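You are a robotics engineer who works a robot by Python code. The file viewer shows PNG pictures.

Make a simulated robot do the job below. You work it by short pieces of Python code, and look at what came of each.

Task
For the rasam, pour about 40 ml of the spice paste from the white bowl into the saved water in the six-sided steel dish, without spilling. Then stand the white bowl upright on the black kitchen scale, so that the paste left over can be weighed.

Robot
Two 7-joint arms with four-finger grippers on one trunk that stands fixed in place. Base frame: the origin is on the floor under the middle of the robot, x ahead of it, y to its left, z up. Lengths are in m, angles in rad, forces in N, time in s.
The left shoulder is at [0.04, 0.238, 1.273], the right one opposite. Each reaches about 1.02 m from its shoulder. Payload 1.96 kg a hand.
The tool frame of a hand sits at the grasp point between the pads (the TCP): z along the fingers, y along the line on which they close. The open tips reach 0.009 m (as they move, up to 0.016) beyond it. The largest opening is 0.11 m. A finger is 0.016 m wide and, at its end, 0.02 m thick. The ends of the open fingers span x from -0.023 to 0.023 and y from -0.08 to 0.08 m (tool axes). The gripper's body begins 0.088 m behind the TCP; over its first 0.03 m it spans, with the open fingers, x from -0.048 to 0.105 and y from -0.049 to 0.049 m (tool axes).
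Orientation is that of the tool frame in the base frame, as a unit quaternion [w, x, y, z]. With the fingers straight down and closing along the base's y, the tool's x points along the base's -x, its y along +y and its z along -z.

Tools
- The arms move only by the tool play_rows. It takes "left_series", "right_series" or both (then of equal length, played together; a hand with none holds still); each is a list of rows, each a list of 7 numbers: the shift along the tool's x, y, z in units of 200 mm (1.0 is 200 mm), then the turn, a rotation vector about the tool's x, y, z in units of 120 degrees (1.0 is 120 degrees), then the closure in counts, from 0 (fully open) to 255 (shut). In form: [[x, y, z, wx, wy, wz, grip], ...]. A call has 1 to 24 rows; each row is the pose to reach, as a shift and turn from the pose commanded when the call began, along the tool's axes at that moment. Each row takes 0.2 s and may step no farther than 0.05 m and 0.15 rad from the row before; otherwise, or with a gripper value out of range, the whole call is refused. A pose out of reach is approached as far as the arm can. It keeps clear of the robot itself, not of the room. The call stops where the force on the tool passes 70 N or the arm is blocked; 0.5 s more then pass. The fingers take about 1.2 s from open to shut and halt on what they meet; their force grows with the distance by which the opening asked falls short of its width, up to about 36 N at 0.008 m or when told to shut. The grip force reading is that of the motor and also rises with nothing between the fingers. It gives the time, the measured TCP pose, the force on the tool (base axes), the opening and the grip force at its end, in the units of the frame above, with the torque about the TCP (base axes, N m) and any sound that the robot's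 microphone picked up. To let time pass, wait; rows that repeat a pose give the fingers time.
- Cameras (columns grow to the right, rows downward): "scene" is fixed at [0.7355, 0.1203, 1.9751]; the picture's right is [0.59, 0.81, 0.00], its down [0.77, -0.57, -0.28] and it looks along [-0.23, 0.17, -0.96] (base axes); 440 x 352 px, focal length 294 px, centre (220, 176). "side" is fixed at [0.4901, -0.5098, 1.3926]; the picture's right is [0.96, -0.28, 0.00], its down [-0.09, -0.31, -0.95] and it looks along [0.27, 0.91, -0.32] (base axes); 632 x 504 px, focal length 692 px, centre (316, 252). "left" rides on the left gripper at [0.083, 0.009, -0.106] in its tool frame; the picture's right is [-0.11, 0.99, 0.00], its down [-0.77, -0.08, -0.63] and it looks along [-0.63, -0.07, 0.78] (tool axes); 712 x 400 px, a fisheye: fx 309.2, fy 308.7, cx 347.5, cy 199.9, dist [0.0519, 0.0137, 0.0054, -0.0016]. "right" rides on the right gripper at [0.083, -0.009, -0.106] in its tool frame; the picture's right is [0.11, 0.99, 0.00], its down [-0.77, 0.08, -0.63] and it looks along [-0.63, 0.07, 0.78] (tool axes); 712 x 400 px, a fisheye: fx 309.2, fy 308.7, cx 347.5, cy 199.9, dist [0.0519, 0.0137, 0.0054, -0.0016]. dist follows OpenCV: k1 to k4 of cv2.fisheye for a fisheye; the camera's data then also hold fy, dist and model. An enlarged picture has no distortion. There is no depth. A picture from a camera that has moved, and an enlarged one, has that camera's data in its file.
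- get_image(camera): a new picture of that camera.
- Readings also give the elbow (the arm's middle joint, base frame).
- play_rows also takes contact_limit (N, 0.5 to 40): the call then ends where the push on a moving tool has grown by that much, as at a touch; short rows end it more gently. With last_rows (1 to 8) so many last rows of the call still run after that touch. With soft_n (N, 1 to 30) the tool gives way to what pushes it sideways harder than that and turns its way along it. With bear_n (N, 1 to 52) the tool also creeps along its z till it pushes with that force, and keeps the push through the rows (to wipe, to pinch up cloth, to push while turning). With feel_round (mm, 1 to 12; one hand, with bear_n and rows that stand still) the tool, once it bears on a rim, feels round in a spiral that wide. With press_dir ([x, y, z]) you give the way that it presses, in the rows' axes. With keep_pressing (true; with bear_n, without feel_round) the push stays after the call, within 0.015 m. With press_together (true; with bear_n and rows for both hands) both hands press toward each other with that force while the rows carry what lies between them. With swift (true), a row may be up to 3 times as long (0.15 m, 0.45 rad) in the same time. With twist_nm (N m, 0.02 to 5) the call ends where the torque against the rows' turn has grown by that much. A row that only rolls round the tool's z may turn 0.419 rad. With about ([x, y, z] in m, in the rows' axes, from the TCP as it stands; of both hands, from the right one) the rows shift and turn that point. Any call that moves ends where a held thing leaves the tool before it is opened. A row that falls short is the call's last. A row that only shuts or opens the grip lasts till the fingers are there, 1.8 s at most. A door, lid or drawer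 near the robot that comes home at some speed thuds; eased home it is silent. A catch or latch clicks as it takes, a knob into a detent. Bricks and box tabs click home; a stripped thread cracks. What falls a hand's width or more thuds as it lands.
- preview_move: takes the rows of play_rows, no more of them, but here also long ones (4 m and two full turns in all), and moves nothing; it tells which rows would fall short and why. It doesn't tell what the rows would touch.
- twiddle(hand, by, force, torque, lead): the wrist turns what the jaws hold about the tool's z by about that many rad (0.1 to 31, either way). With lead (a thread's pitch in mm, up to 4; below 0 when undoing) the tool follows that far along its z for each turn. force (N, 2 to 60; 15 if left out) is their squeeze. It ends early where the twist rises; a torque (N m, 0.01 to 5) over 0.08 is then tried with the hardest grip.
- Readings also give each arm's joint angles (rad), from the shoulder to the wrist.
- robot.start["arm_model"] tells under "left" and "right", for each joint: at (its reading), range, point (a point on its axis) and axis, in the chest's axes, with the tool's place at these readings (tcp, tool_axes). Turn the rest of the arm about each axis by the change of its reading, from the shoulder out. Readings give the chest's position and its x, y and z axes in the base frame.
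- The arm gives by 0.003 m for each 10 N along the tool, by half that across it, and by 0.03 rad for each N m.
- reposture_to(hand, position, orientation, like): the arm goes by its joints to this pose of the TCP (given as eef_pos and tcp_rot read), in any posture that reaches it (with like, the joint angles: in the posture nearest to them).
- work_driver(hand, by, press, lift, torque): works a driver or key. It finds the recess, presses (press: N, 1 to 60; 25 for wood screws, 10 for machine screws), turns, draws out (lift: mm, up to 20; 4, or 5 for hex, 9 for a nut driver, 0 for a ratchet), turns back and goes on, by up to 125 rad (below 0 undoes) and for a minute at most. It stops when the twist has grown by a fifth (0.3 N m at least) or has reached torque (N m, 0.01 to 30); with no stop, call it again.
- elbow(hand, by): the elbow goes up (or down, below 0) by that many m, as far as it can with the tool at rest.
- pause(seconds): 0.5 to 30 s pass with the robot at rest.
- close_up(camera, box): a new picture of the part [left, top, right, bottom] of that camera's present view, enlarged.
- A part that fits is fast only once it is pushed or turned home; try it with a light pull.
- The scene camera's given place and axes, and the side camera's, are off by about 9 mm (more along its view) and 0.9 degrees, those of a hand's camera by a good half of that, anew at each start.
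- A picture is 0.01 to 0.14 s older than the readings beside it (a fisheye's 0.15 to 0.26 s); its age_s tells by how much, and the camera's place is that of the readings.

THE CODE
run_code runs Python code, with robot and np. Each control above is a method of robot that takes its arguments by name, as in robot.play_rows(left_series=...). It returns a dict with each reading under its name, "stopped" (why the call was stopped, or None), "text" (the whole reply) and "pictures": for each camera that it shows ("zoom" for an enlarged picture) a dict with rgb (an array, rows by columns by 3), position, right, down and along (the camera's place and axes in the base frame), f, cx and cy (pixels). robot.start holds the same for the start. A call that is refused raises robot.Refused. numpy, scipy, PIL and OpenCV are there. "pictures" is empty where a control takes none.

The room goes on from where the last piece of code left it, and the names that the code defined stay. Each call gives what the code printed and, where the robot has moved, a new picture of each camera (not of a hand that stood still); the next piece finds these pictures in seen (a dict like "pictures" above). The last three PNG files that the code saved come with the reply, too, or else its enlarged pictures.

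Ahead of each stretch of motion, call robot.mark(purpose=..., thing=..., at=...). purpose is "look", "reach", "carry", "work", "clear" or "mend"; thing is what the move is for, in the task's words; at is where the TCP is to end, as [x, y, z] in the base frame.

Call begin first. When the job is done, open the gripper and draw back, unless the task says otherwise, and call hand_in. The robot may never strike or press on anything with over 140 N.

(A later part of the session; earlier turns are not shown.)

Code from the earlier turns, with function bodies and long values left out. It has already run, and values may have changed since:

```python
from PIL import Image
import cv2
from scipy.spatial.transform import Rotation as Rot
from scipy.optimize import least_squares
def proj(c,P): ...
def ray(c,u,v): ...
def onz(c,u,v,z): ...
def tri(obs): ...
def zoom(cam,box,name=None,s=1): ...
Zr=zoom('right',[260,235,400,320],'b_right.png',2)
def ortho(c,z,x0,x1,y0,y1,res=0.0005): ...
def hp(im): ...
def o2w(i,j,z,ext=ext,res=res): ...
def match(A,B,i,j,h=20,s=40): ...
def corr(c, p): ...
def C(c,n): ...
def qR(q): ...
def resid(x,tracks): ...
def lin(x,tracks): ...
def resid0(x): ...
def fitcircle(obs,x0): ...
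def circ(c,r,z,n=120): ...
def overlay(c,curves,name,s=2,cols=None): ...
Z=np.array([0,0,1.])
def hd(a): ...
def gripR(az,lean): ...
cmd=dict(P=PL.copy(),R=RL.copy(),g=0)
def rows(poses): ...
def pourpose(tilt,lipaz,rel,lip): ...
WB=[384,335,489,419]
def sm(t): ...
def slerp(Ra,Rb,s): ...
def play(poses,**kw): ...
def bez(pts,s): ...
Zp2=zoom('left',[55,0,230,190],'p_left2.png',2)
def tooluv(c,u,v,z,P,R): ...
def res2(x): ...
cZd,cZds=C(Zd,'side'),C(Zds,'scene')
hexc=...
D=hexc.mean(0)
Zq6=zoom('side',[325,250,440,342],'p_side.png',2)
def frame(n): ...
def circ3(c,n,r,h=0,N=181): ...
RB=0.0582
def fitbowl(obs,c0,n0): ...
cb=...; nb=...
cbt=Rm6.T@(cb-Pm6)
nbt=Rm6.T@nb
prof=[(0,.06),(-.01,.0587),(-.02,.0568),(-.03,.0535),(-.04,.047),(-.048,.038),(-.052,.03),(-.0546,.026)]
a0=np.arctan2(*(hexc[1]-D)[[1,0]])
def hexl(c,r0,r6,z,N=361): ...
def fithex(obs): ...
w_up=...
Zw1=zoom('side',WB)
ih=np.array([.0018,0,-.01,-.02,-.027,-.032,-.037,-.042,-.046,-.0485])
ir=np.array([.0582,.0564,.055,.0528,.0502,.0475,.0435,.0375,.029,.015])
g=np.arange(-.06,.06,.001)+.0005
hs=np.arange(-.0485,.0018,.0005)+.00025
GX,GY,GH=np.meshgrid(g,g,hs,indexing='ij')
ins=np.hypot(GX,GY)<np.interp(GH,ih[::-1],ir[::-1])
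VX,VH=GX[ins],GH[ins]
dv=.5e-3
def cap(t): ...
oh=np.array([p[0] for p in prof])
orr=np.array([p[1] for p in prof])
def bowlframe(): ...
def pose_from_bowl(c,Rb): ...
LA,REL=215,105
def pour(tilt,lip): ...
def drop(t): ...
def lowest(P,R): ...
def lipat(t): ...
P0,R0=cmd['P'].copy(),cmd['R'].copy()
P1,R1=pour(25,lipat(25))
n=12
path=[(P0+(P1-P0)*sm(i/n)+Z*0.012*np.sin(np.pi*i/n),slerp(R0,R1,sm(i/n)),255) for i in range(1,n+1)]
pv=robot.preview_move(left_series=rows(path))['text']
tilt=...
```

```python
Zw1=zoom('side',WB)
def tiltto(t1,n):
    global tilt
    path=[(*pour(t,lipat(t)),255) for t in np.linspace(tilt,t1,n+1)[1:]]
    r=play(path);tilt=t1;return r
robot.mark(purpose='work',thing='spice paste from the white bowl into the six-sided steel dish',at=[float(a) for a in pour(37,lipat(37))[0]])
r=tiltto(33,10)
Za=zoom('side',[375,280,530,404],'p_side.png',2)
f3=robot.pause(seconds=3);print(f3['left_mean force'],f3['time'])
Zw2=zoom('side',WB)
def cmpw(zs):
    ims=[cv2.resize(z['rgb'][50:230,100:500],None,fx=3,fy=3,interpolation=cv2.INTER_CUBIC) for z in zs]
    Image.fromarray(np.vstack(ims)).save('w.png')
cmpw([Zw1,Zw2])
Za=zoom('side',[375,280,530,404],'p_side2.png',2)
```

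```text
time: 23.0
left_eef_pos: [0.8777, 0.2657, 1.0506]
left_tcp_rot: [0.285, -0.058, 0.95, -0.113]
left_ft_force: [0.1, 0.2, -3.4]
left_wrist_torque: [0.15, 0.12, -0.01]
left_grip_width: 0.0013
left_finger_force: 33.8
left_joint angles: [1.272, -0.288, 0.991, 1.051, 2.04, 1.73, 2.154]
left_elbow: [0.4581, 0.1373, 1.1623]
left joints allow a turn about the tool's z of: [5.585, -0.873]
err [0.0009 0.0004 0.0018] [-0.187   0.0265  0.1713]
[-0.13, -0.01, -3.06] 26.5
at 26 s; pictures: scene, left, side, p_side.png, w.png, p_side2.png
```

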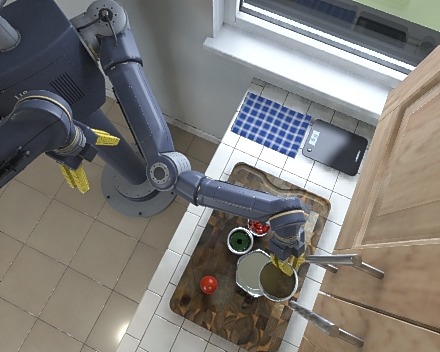

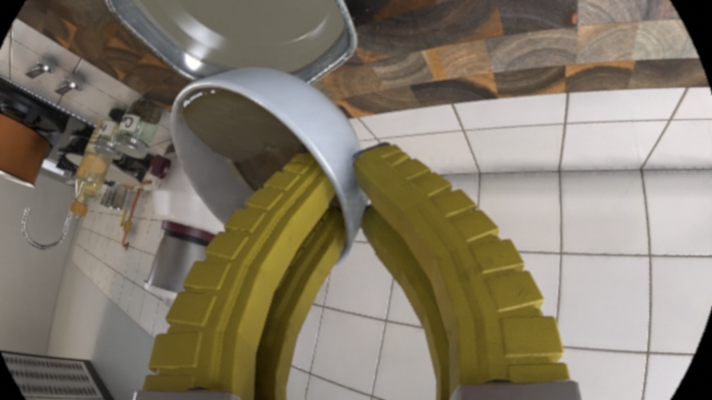

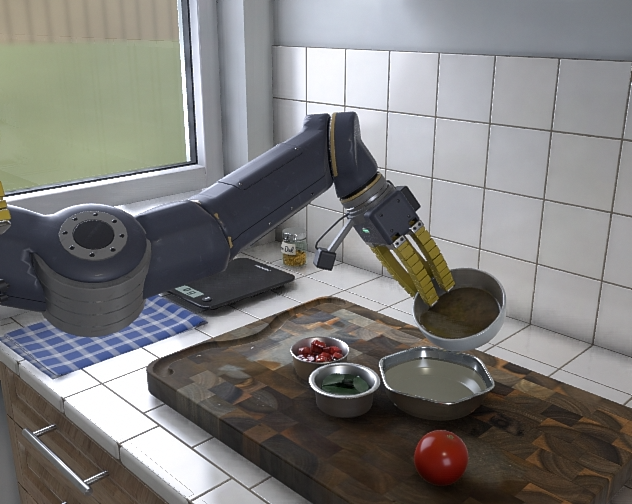

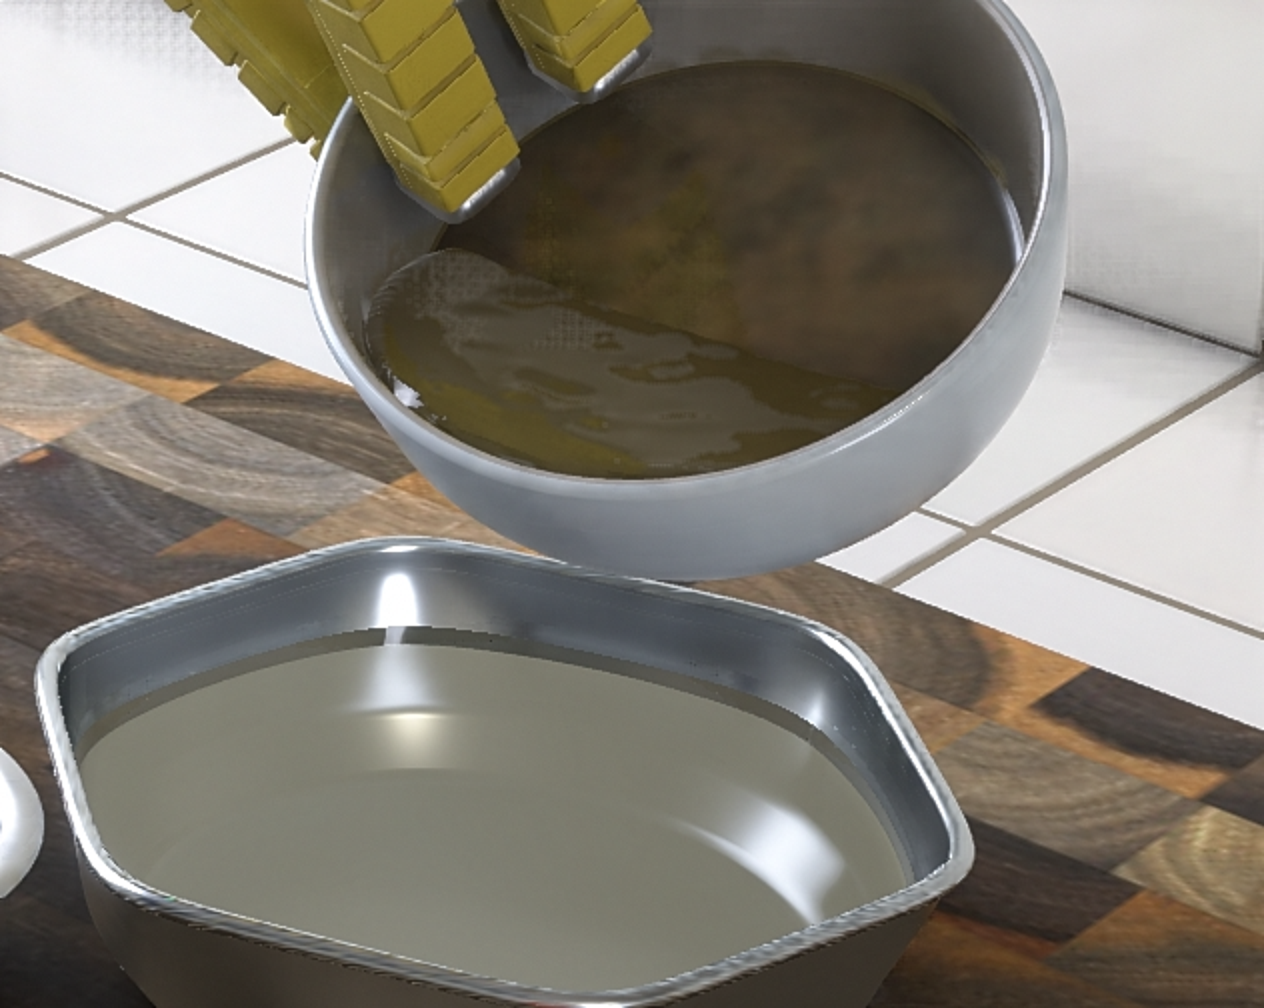

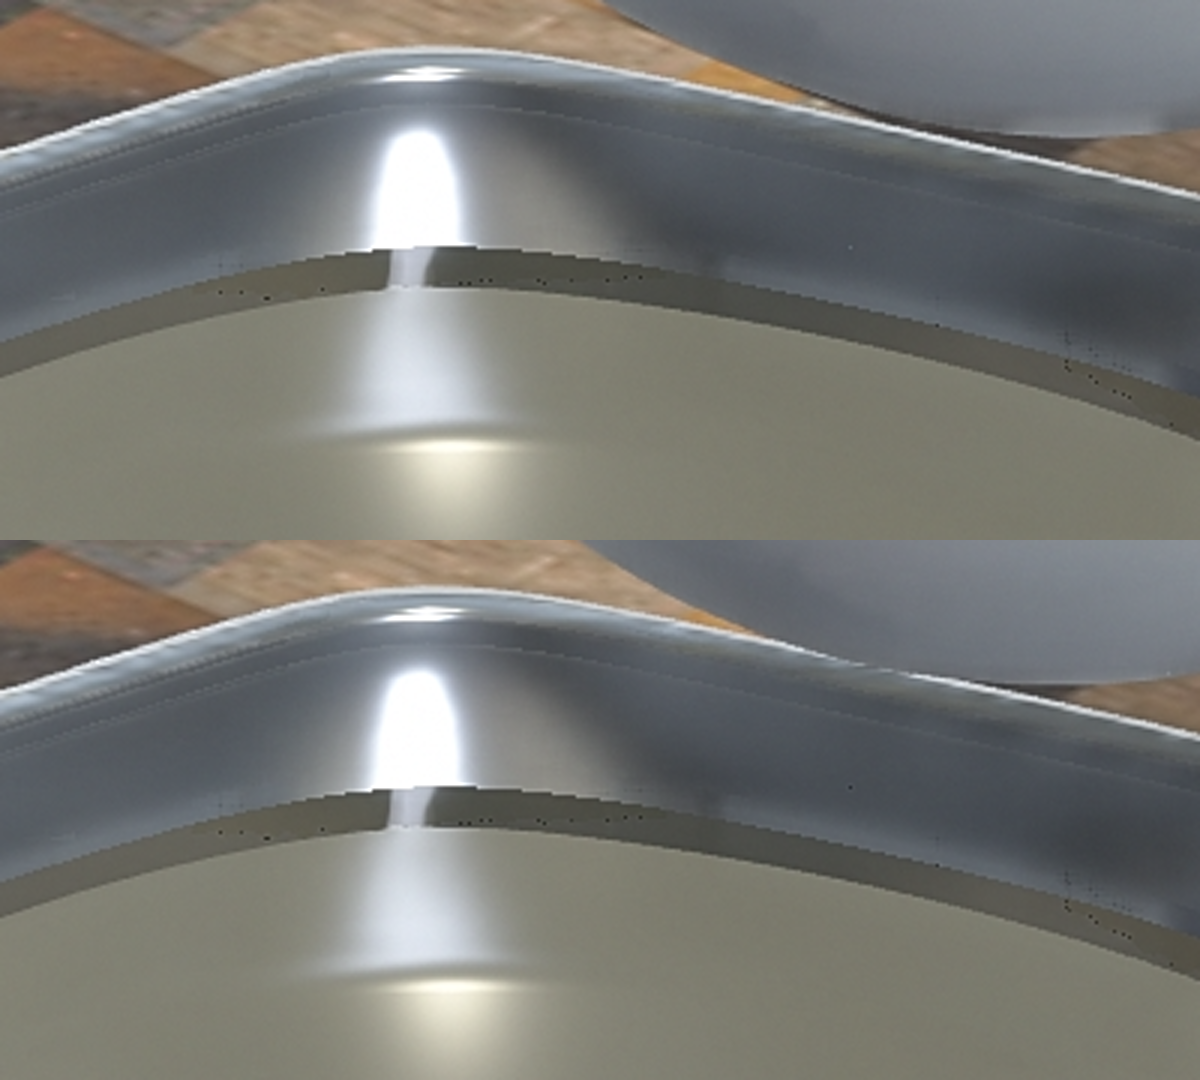

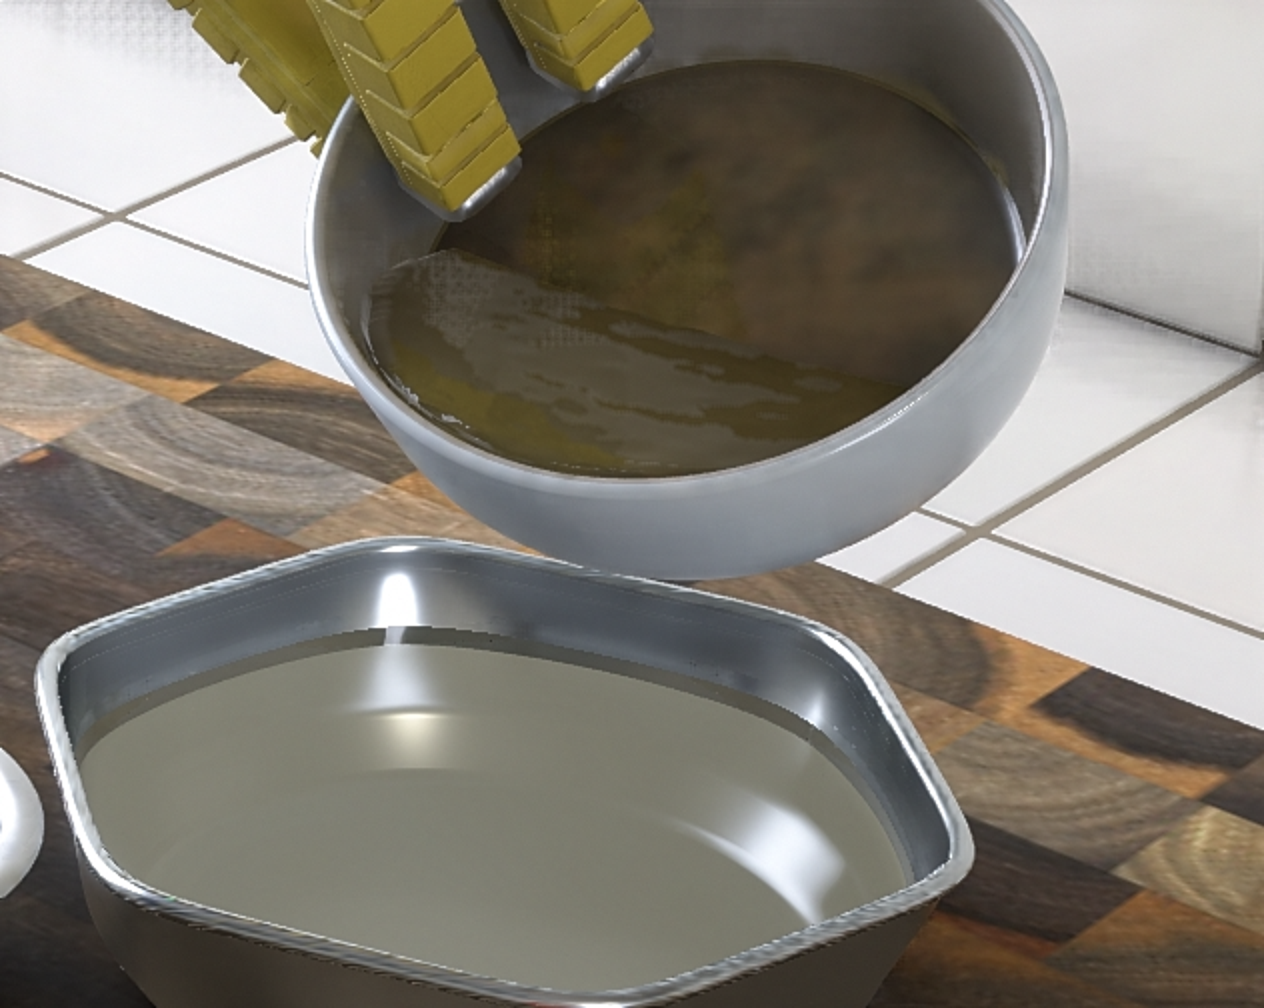

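```python
Zp8=zoom('left',[160,55,320,215],'p_left.png',2)
Zs8=zoom('scene',[240,250,313,309],'p_scene.png',3)
Pm=np.array(f3['left_eef_pos']);Rm=qR(f3['left_tcp_rot'])
def innerline(c,n,z):
    pts=[]
    for t in np.linspace(0,2*np.pi,181):
        a,b,n=frame(n);e=np.cos(t)*a+np.sin(t)*b
        Q=c+ih[:,None]*n+ir[:,None]*e;s=Q[:,2]-z
        k=np.where((s[:-1]>0)&(s[1:]<=0))[0]
        if len(k): k=k[0];pts.append(Q[k]+(Q[k+1]-Q[k])*s[k]/(s[k]-s[k+1]))
    return np.array(pts)
c=Pm+Rm@cbt;n=Rm@nbt;zl=circ3(c,n,RB)[:,2].min()+.0018;print(np.degrees(np.arccos(n[2])),zl)
Zq8=zoom('side',[405,265,520,357])
overlay(C(Zq8,'side'),[circ3(c,n,RB),circ3(c,n,.0502,-.0271),innerline(c,n,zl-.002)],'ov.png');
```

```text
32.836609424589085 1.0244577904899426
at 26 s; pictures: p_left.png, p_scene.png, ov.png
```

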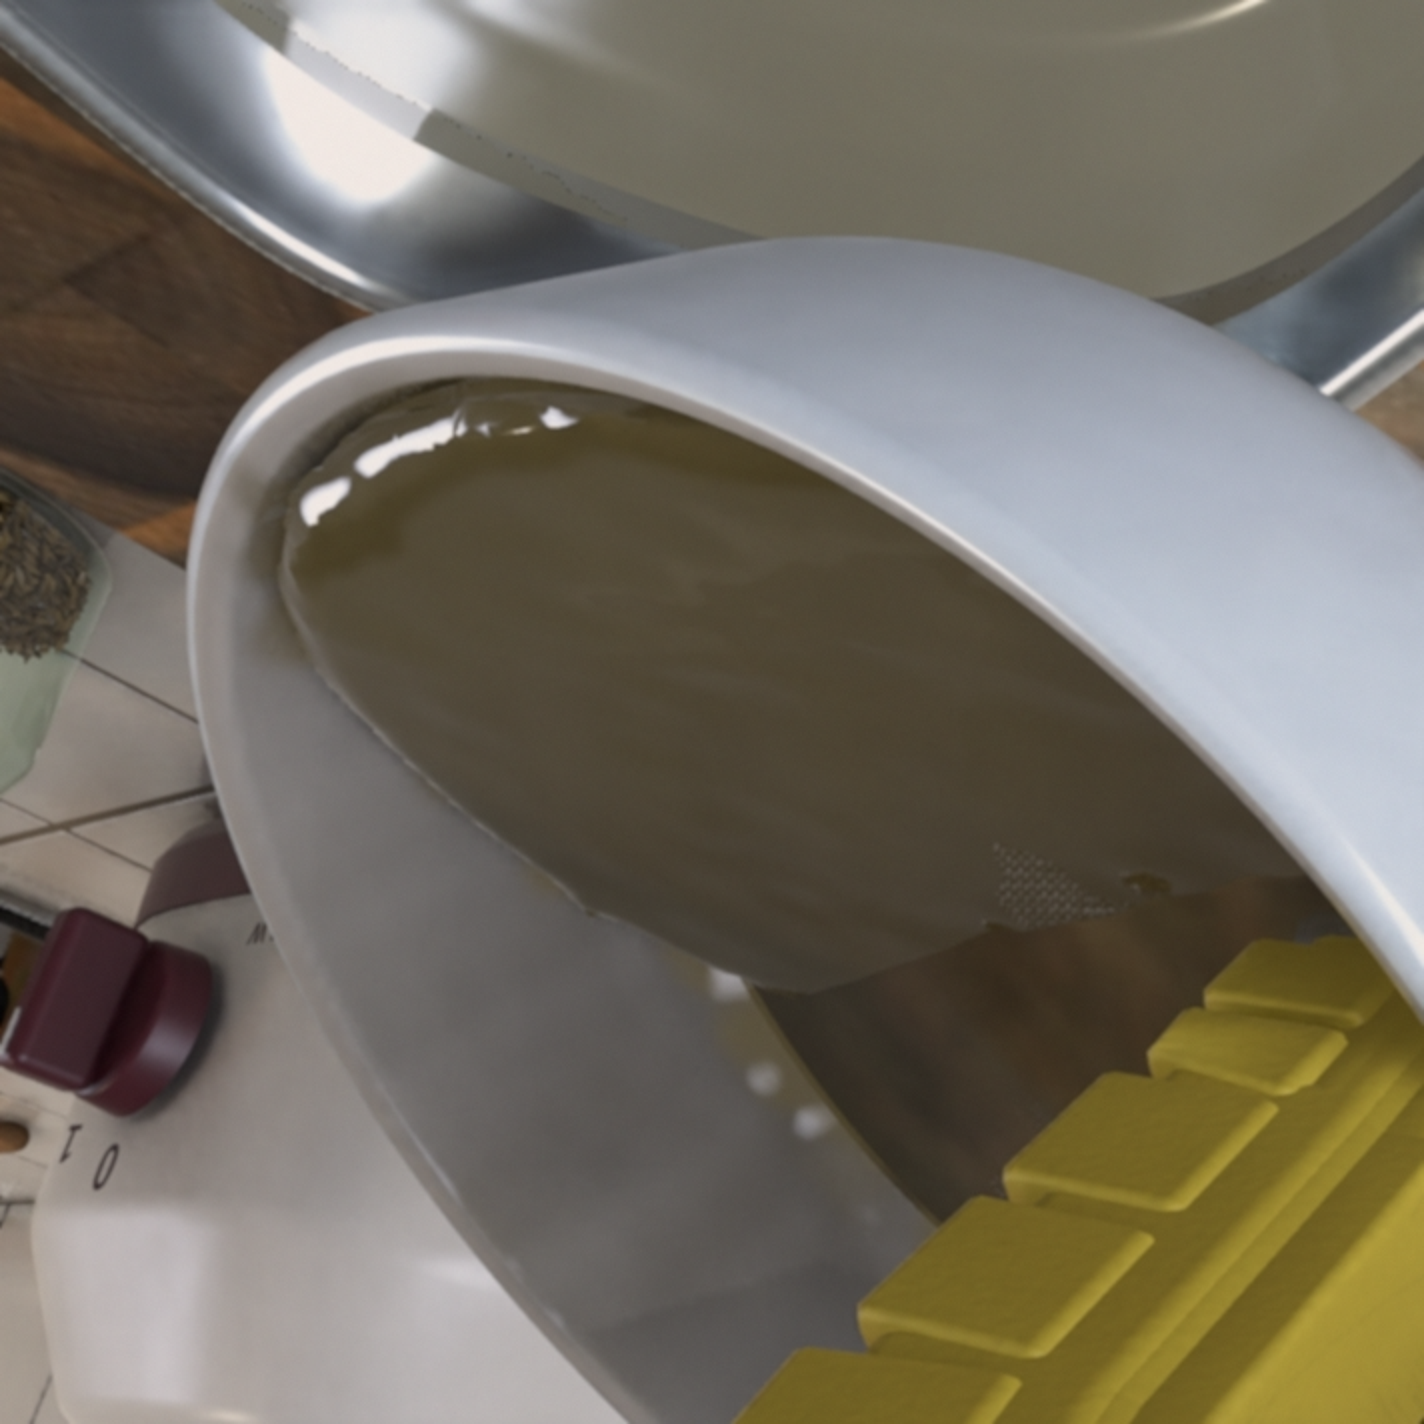

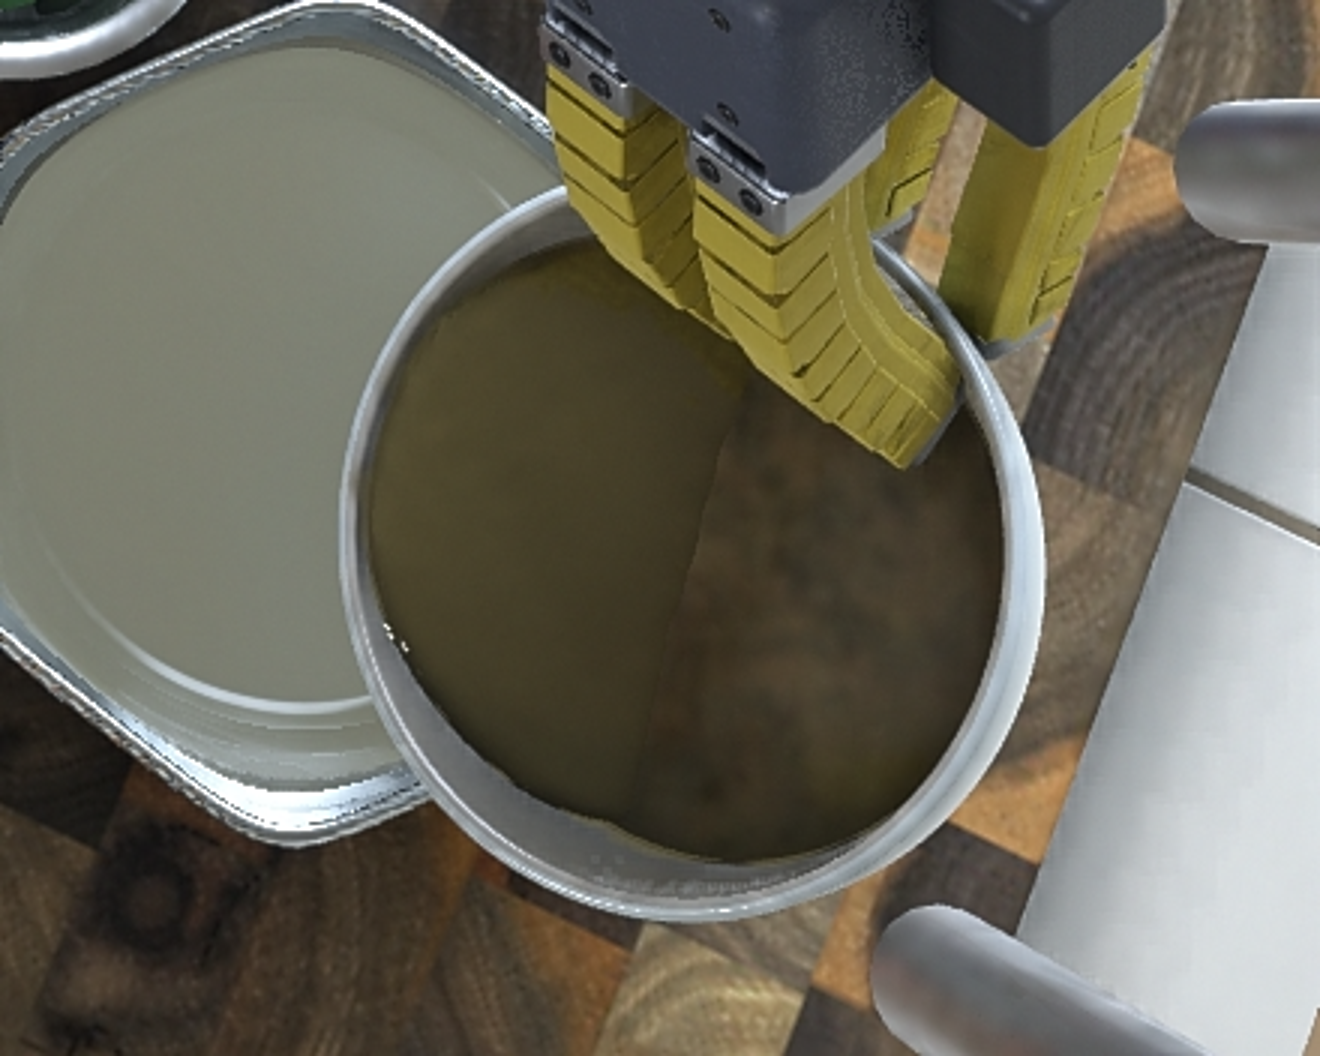

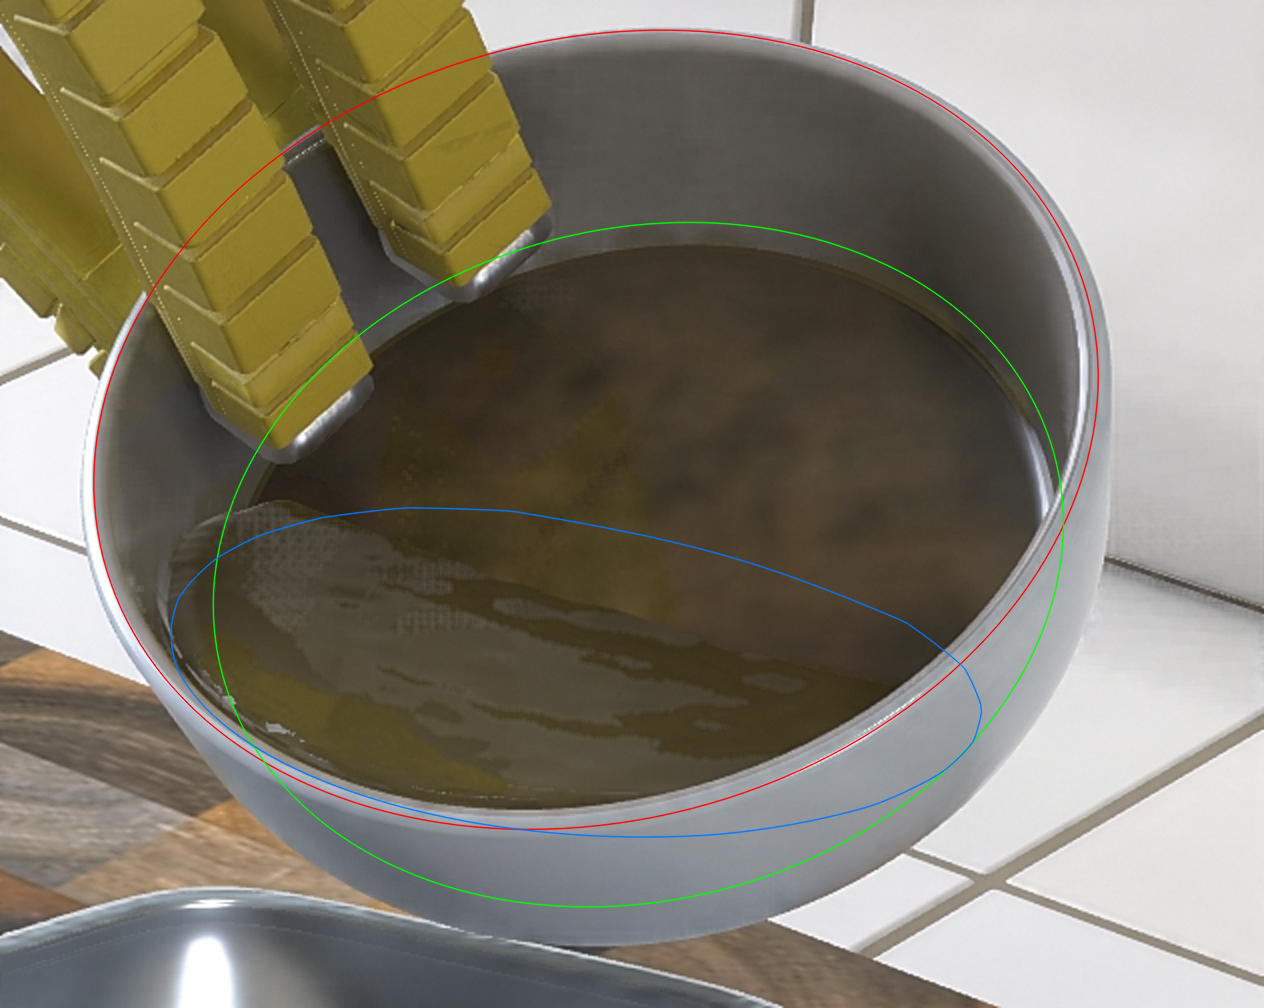

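```python
r=tiltto(39,8)
Za=zoom('side',[375,280,530,404],'p_side.png',2)
f4=robot.pause(seconds=2);print(f4['left_mean force'],f4['time'])
Zw3=zoom('side',WB)
cmpw([Zw1,Zw3])
Za=zoom('side',[375,280,530,404],'p_side2.png',2)
```

```text
time: 28.5
left_eef_pos: [0.8751, 0.2631, 1.051]
left_tcp_rot: [0.328, -0.045, 0.94, -0.086]
left_ft_force: [-0.9, 0.4, -2.8]
left_wrist_torque: [0.16, 0.1, 0.01]
left_grip_width: 0.0013
left_finger_force: 33.2
left_joint angles: [1.201, -0.319, 0.897, 1.157, 2.128, 1.684, 2.143]
left_elbow: [0.4458, 0.1232, 1.1364]
left joints allow a turn about the tool's z of: [5.585, -0.873]
err [ 0.0011 -0.0003 -0.0001] [-0.1255 -0.0691  0.2464]
[0.02, 0.04, -3.1] 31.1
at 32 s; pictures: scene, left, side, p_side.png, w.png, p_side2.png
```

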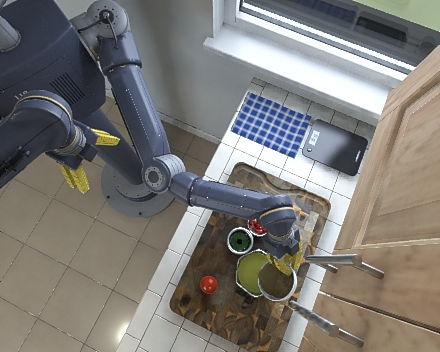

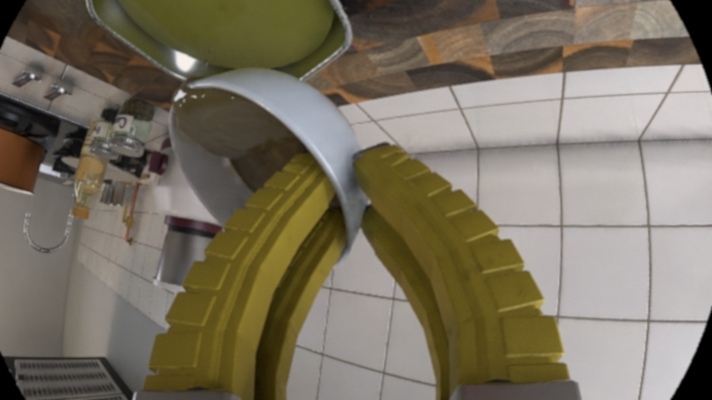

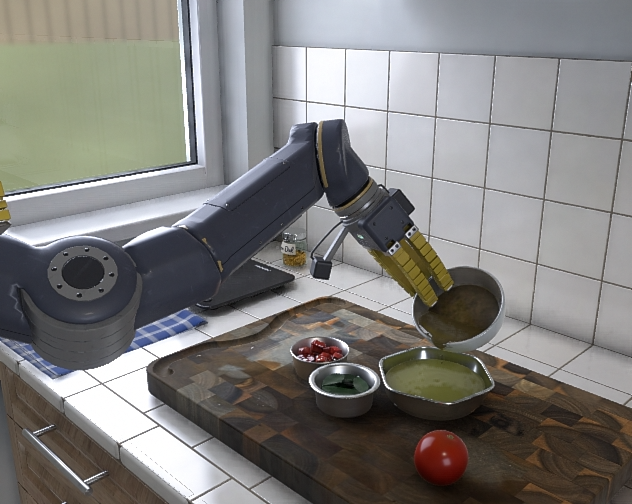

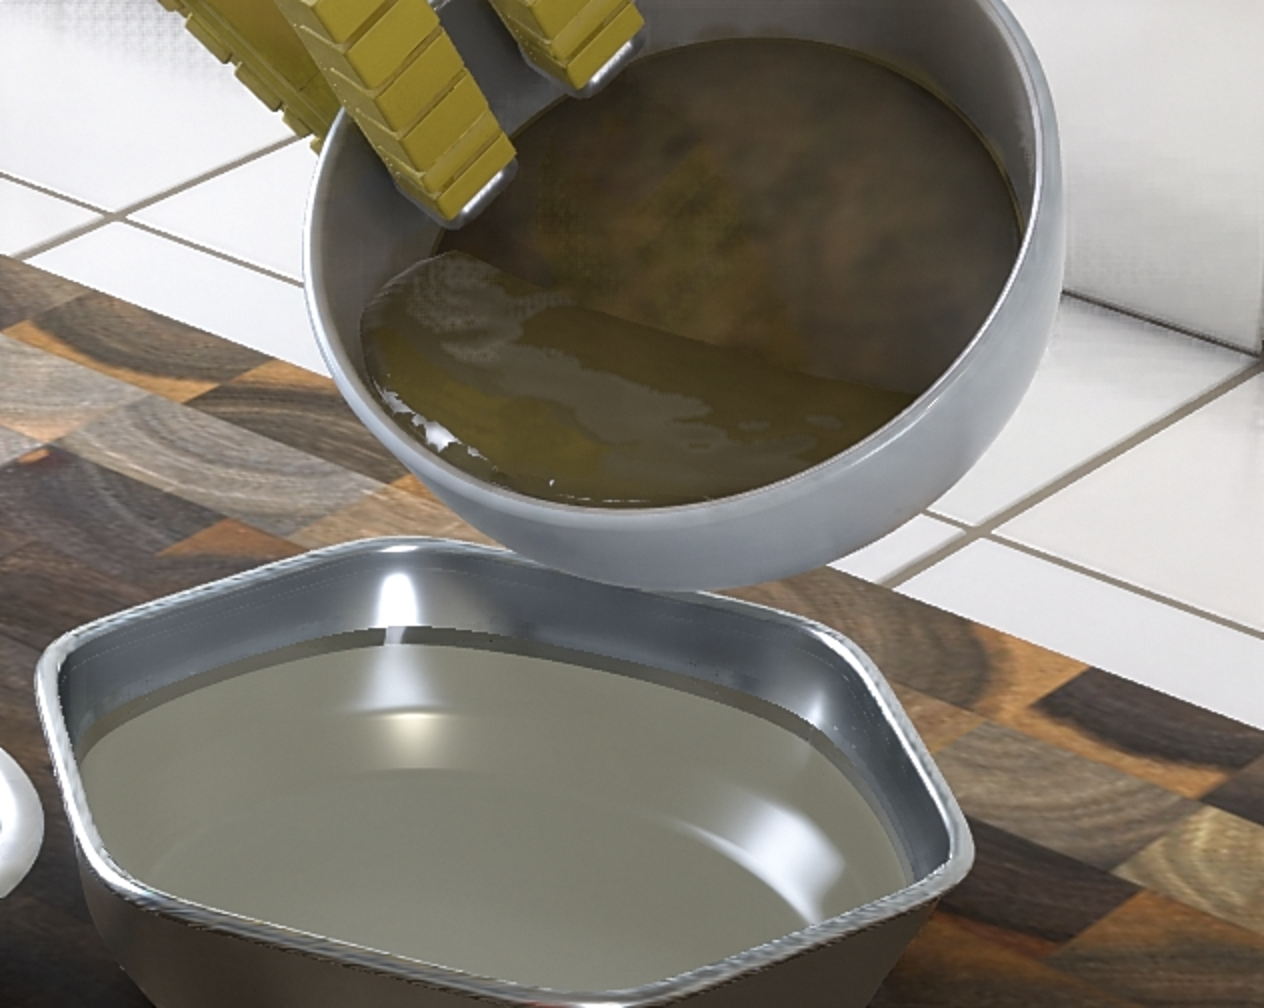

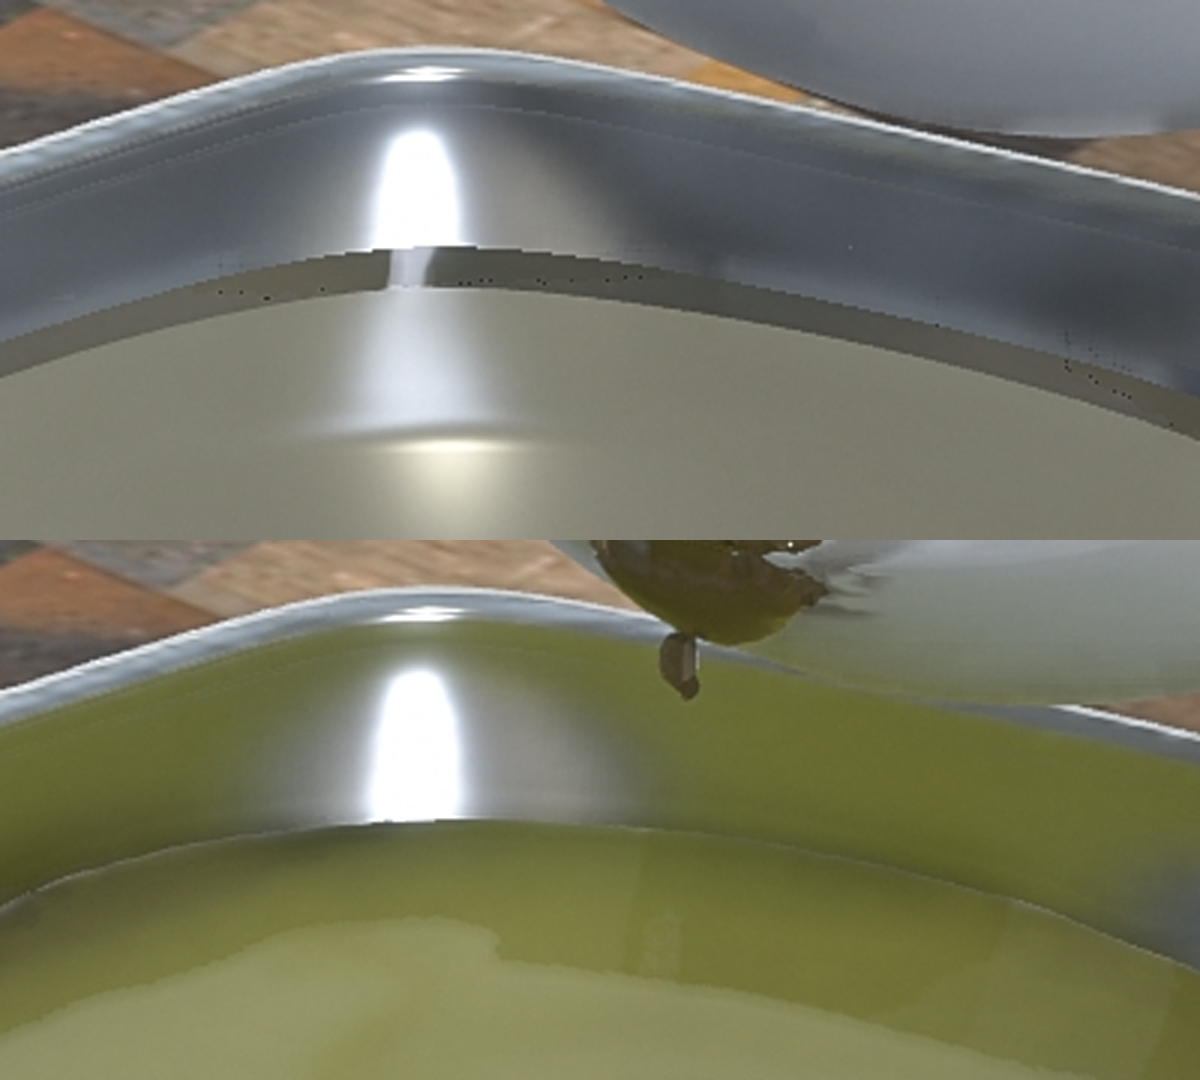

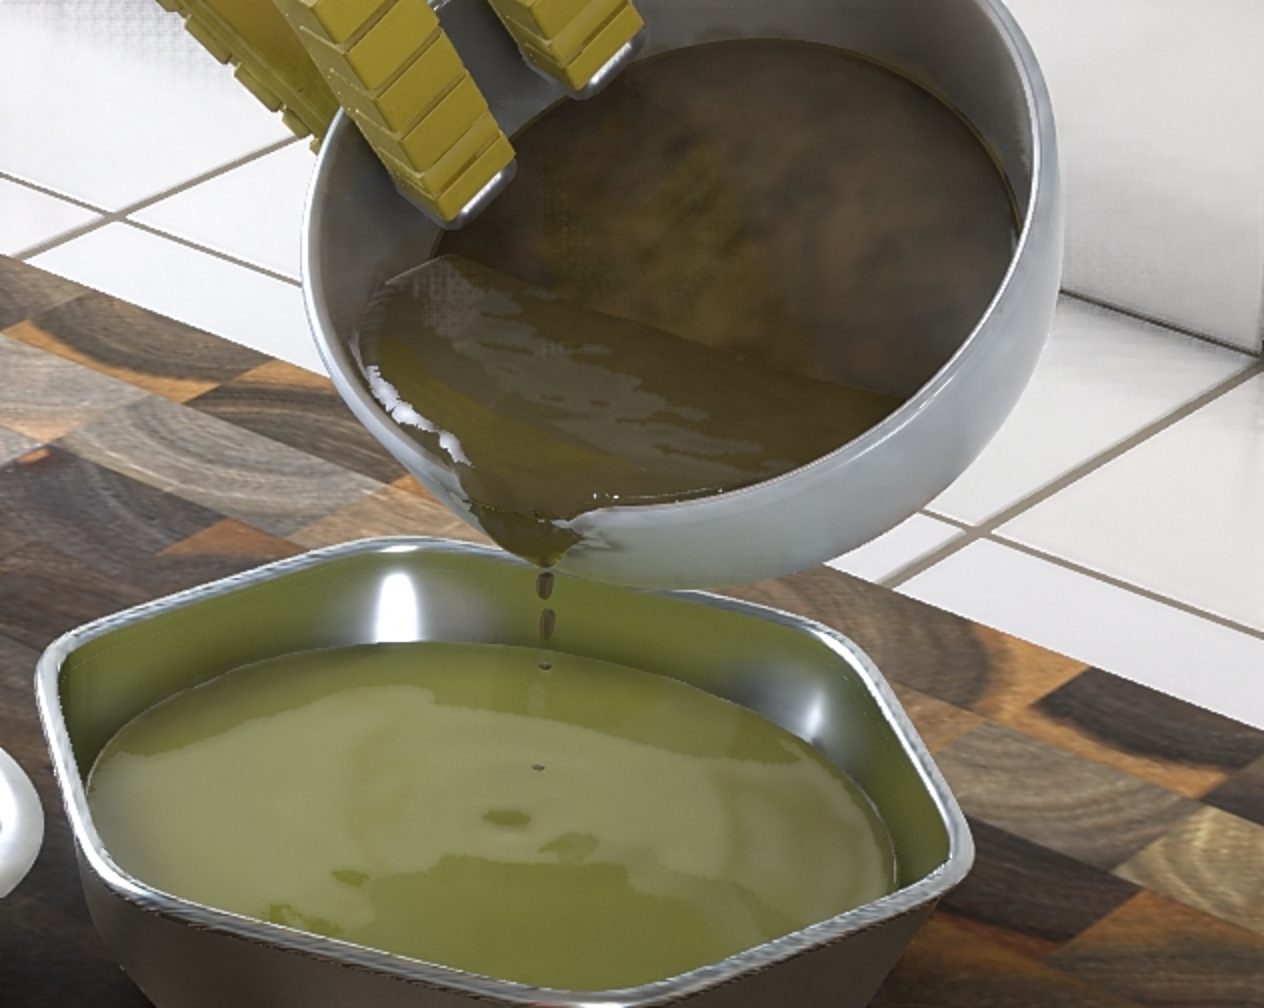

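```python
Zw4=zoom('side',WB)
r=tiltto(45,6)
Za=zoom('side',[375,280,530,404])
f5=robot.pause(seconds=2);print(f5['left_mean force'],f5['time'])
Zw5=zoom('side',WB)
Zb_=zoom('side',[375,280,530,404])
cmpw([Zw3,Zw4,Zw5])
Image.fromarray(np.hstack([Za['rgb'],Zb_['rgb']])).save('p_side.png')
```

```text
time: 36.7
left_eef_pos: [0.8716, 0.2632, 1.0536]
left_tcp_rot: [0.37, -0.03, 0.927, -0.059]
left_ft_force: [0.3, 0.6, -2.3]
left_wrist_torque: [0.15, 0.04, 0.0]
left_grip_width: 0.0013
left_finger_force: 33.4
left_joint angles: [1.066, -0.276, 0.651, 1.253, 2.306, 1.679, 2.217]
left_elbow: [0.4324, 0.137, 1.0884]
left joints allow a turn about the tool's z of: [5.76, -0.873]
err [0.0009 0.0021 0.0002] [-0.0225 -0.1857  0.1122]
[-0.06, 0.1, -2.99] 38.8
at 39 s; pictures: scene, left, side, w.png, p_side.png
```

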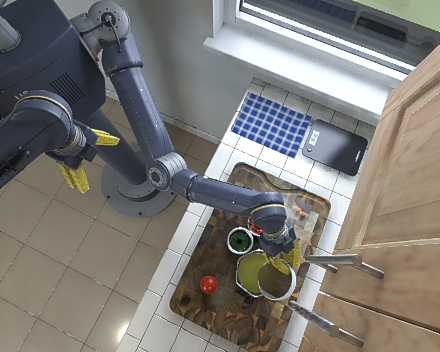

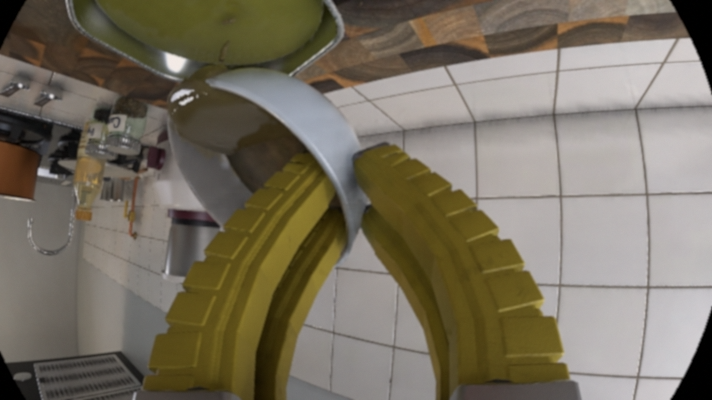

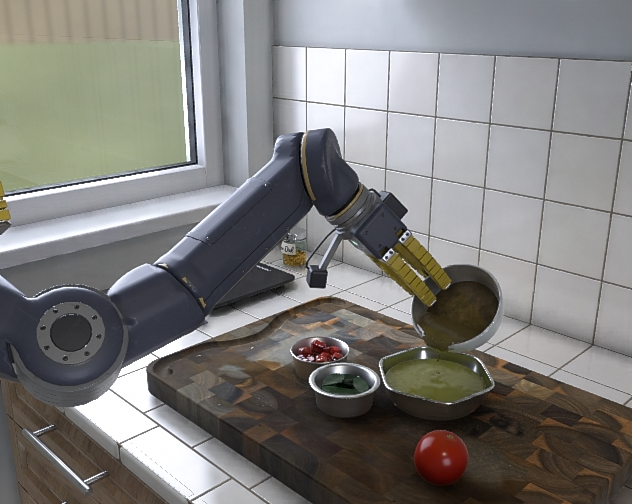

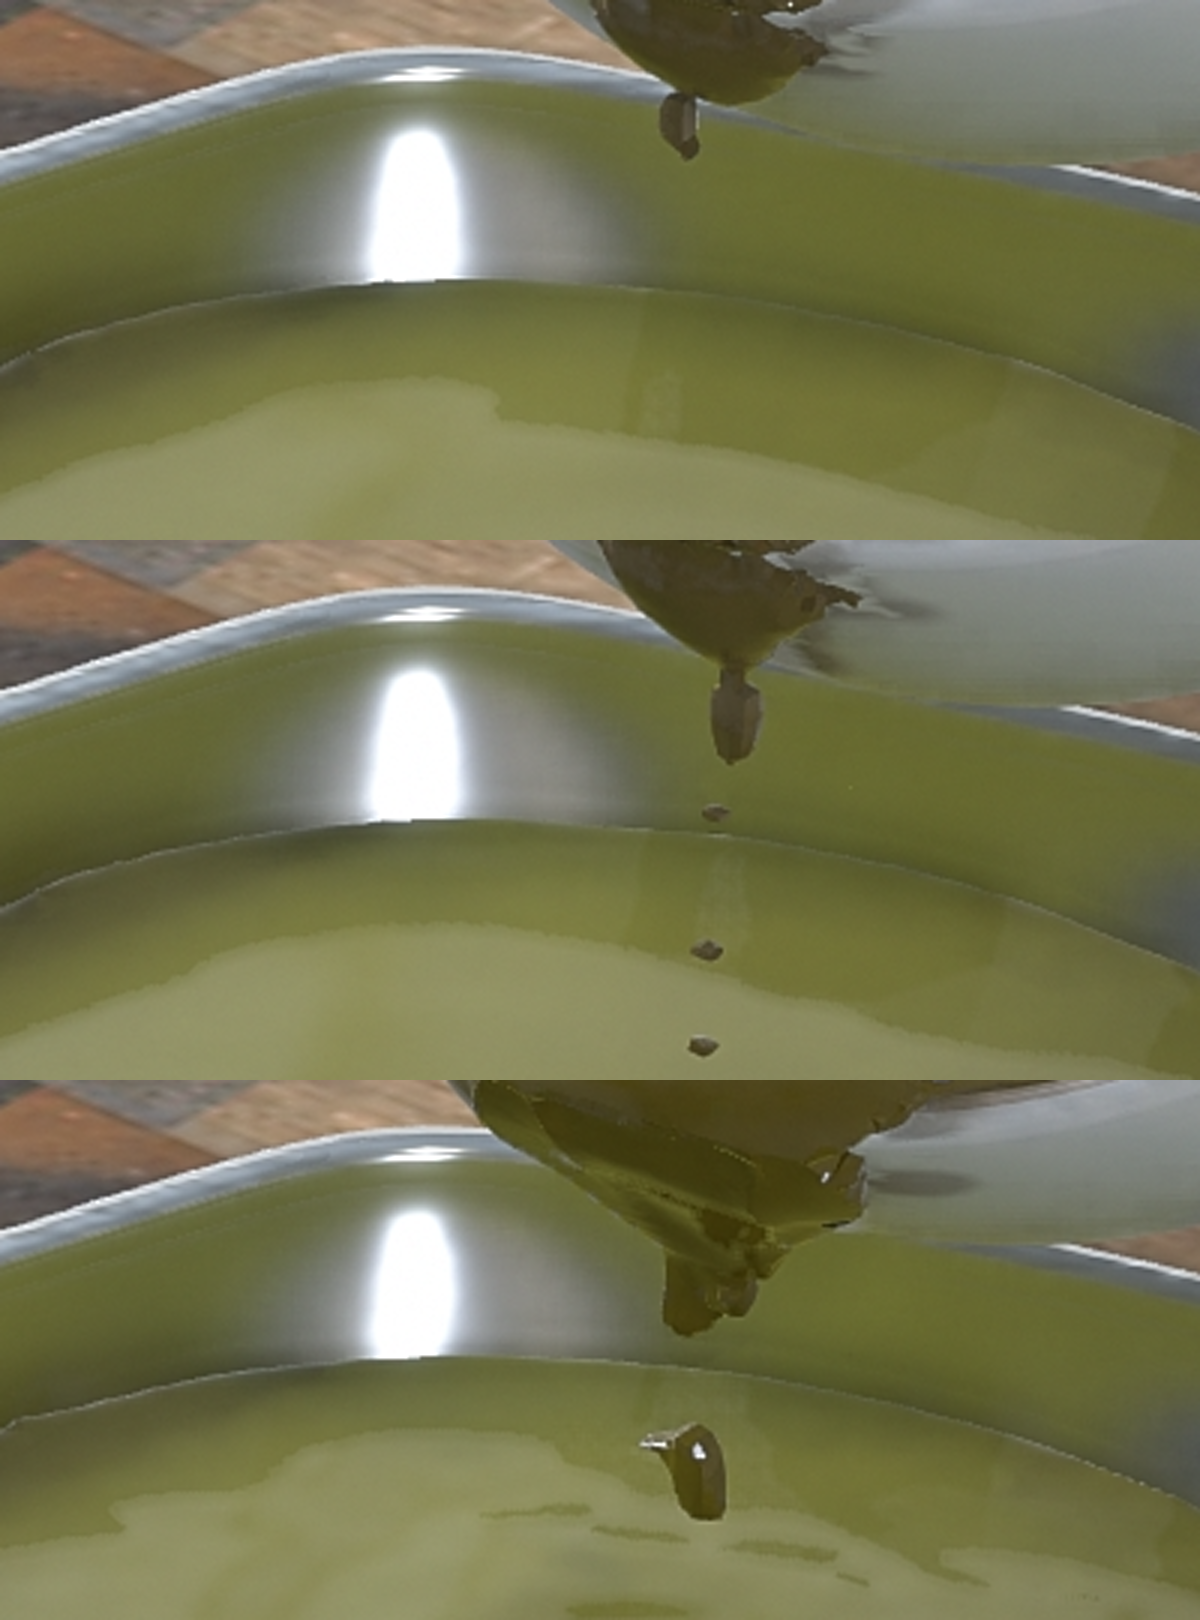

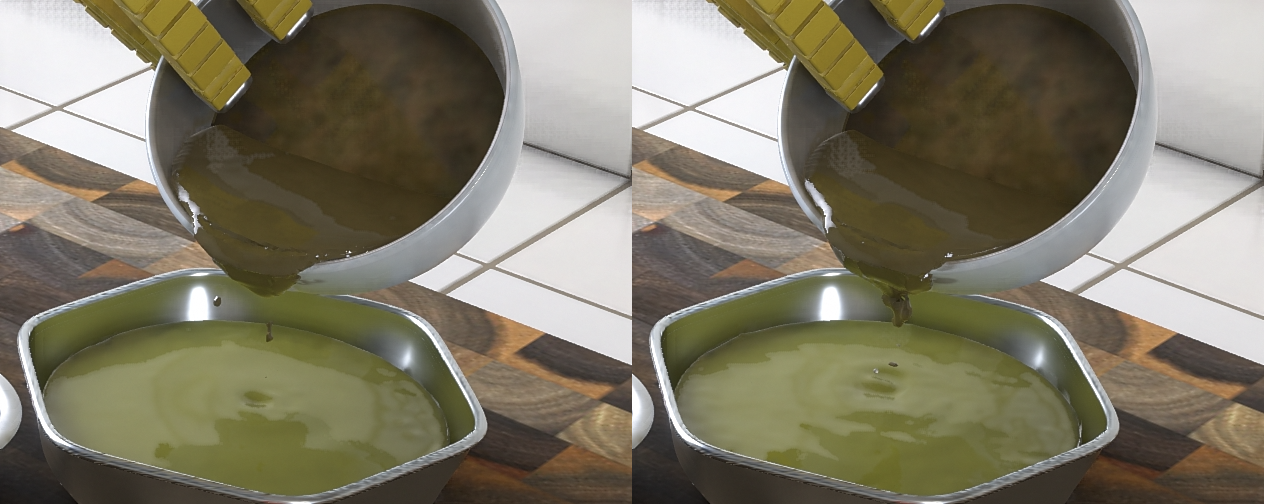

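```python
f6=robot.pause(seconds=3);print(f6['left_mean force'],f6['time'])
Zw6=zoom('side',WB)
Zb_=zoom('side',[375,280,530,404],'p_side.png',2)
Image.fromarray(np.vstack([cv2.resize(z['rgb'][60:380],None,fx=2,fy=2,interpolation=cv2.INTER_CUBIC) for z in (Zw3,Zw6)])).save('w.png')
def edge(z):
    g=z['rgb'][:,:,2].astype(float);out=[]
    for x in (226,232,238,244,250,256,262):
        p=g[100:165,x-2:x+3].mean(1);d=-np.diff(p);k=d.argmax();w=np.clip(d[k-1:k+2],0,None);out.append(100+k+1+(w@[-1,0,1])/w.sum())
    return np.round(out,2)
for z in (Zw1,Zw3,Zw4,Zw5,Zw6): print(edge(z),edge(z).mean())
```

```text
[0.09, 0.07, -2.86] 45.2
[133.1  133.   132.31 132.08 132.08 132.12 133.05] 132.53428571428572
[144.03 144.05 143.89 143.41 143.12 143.16 143.18] 143.54857142857142
[143.83 143.83 143.23 143.11 143.06 142.94 142.98] 143.28285714285715
[143.15 143.14 142.68 142.08 141.9  142.03 142.2 ] 142.4542857142857
[138.2  138.12 138.12 138.08 137.76 137.72 137.87] 137.98142857142858
at 46 s; pictures: scene, side, p_side.png, w.png
```

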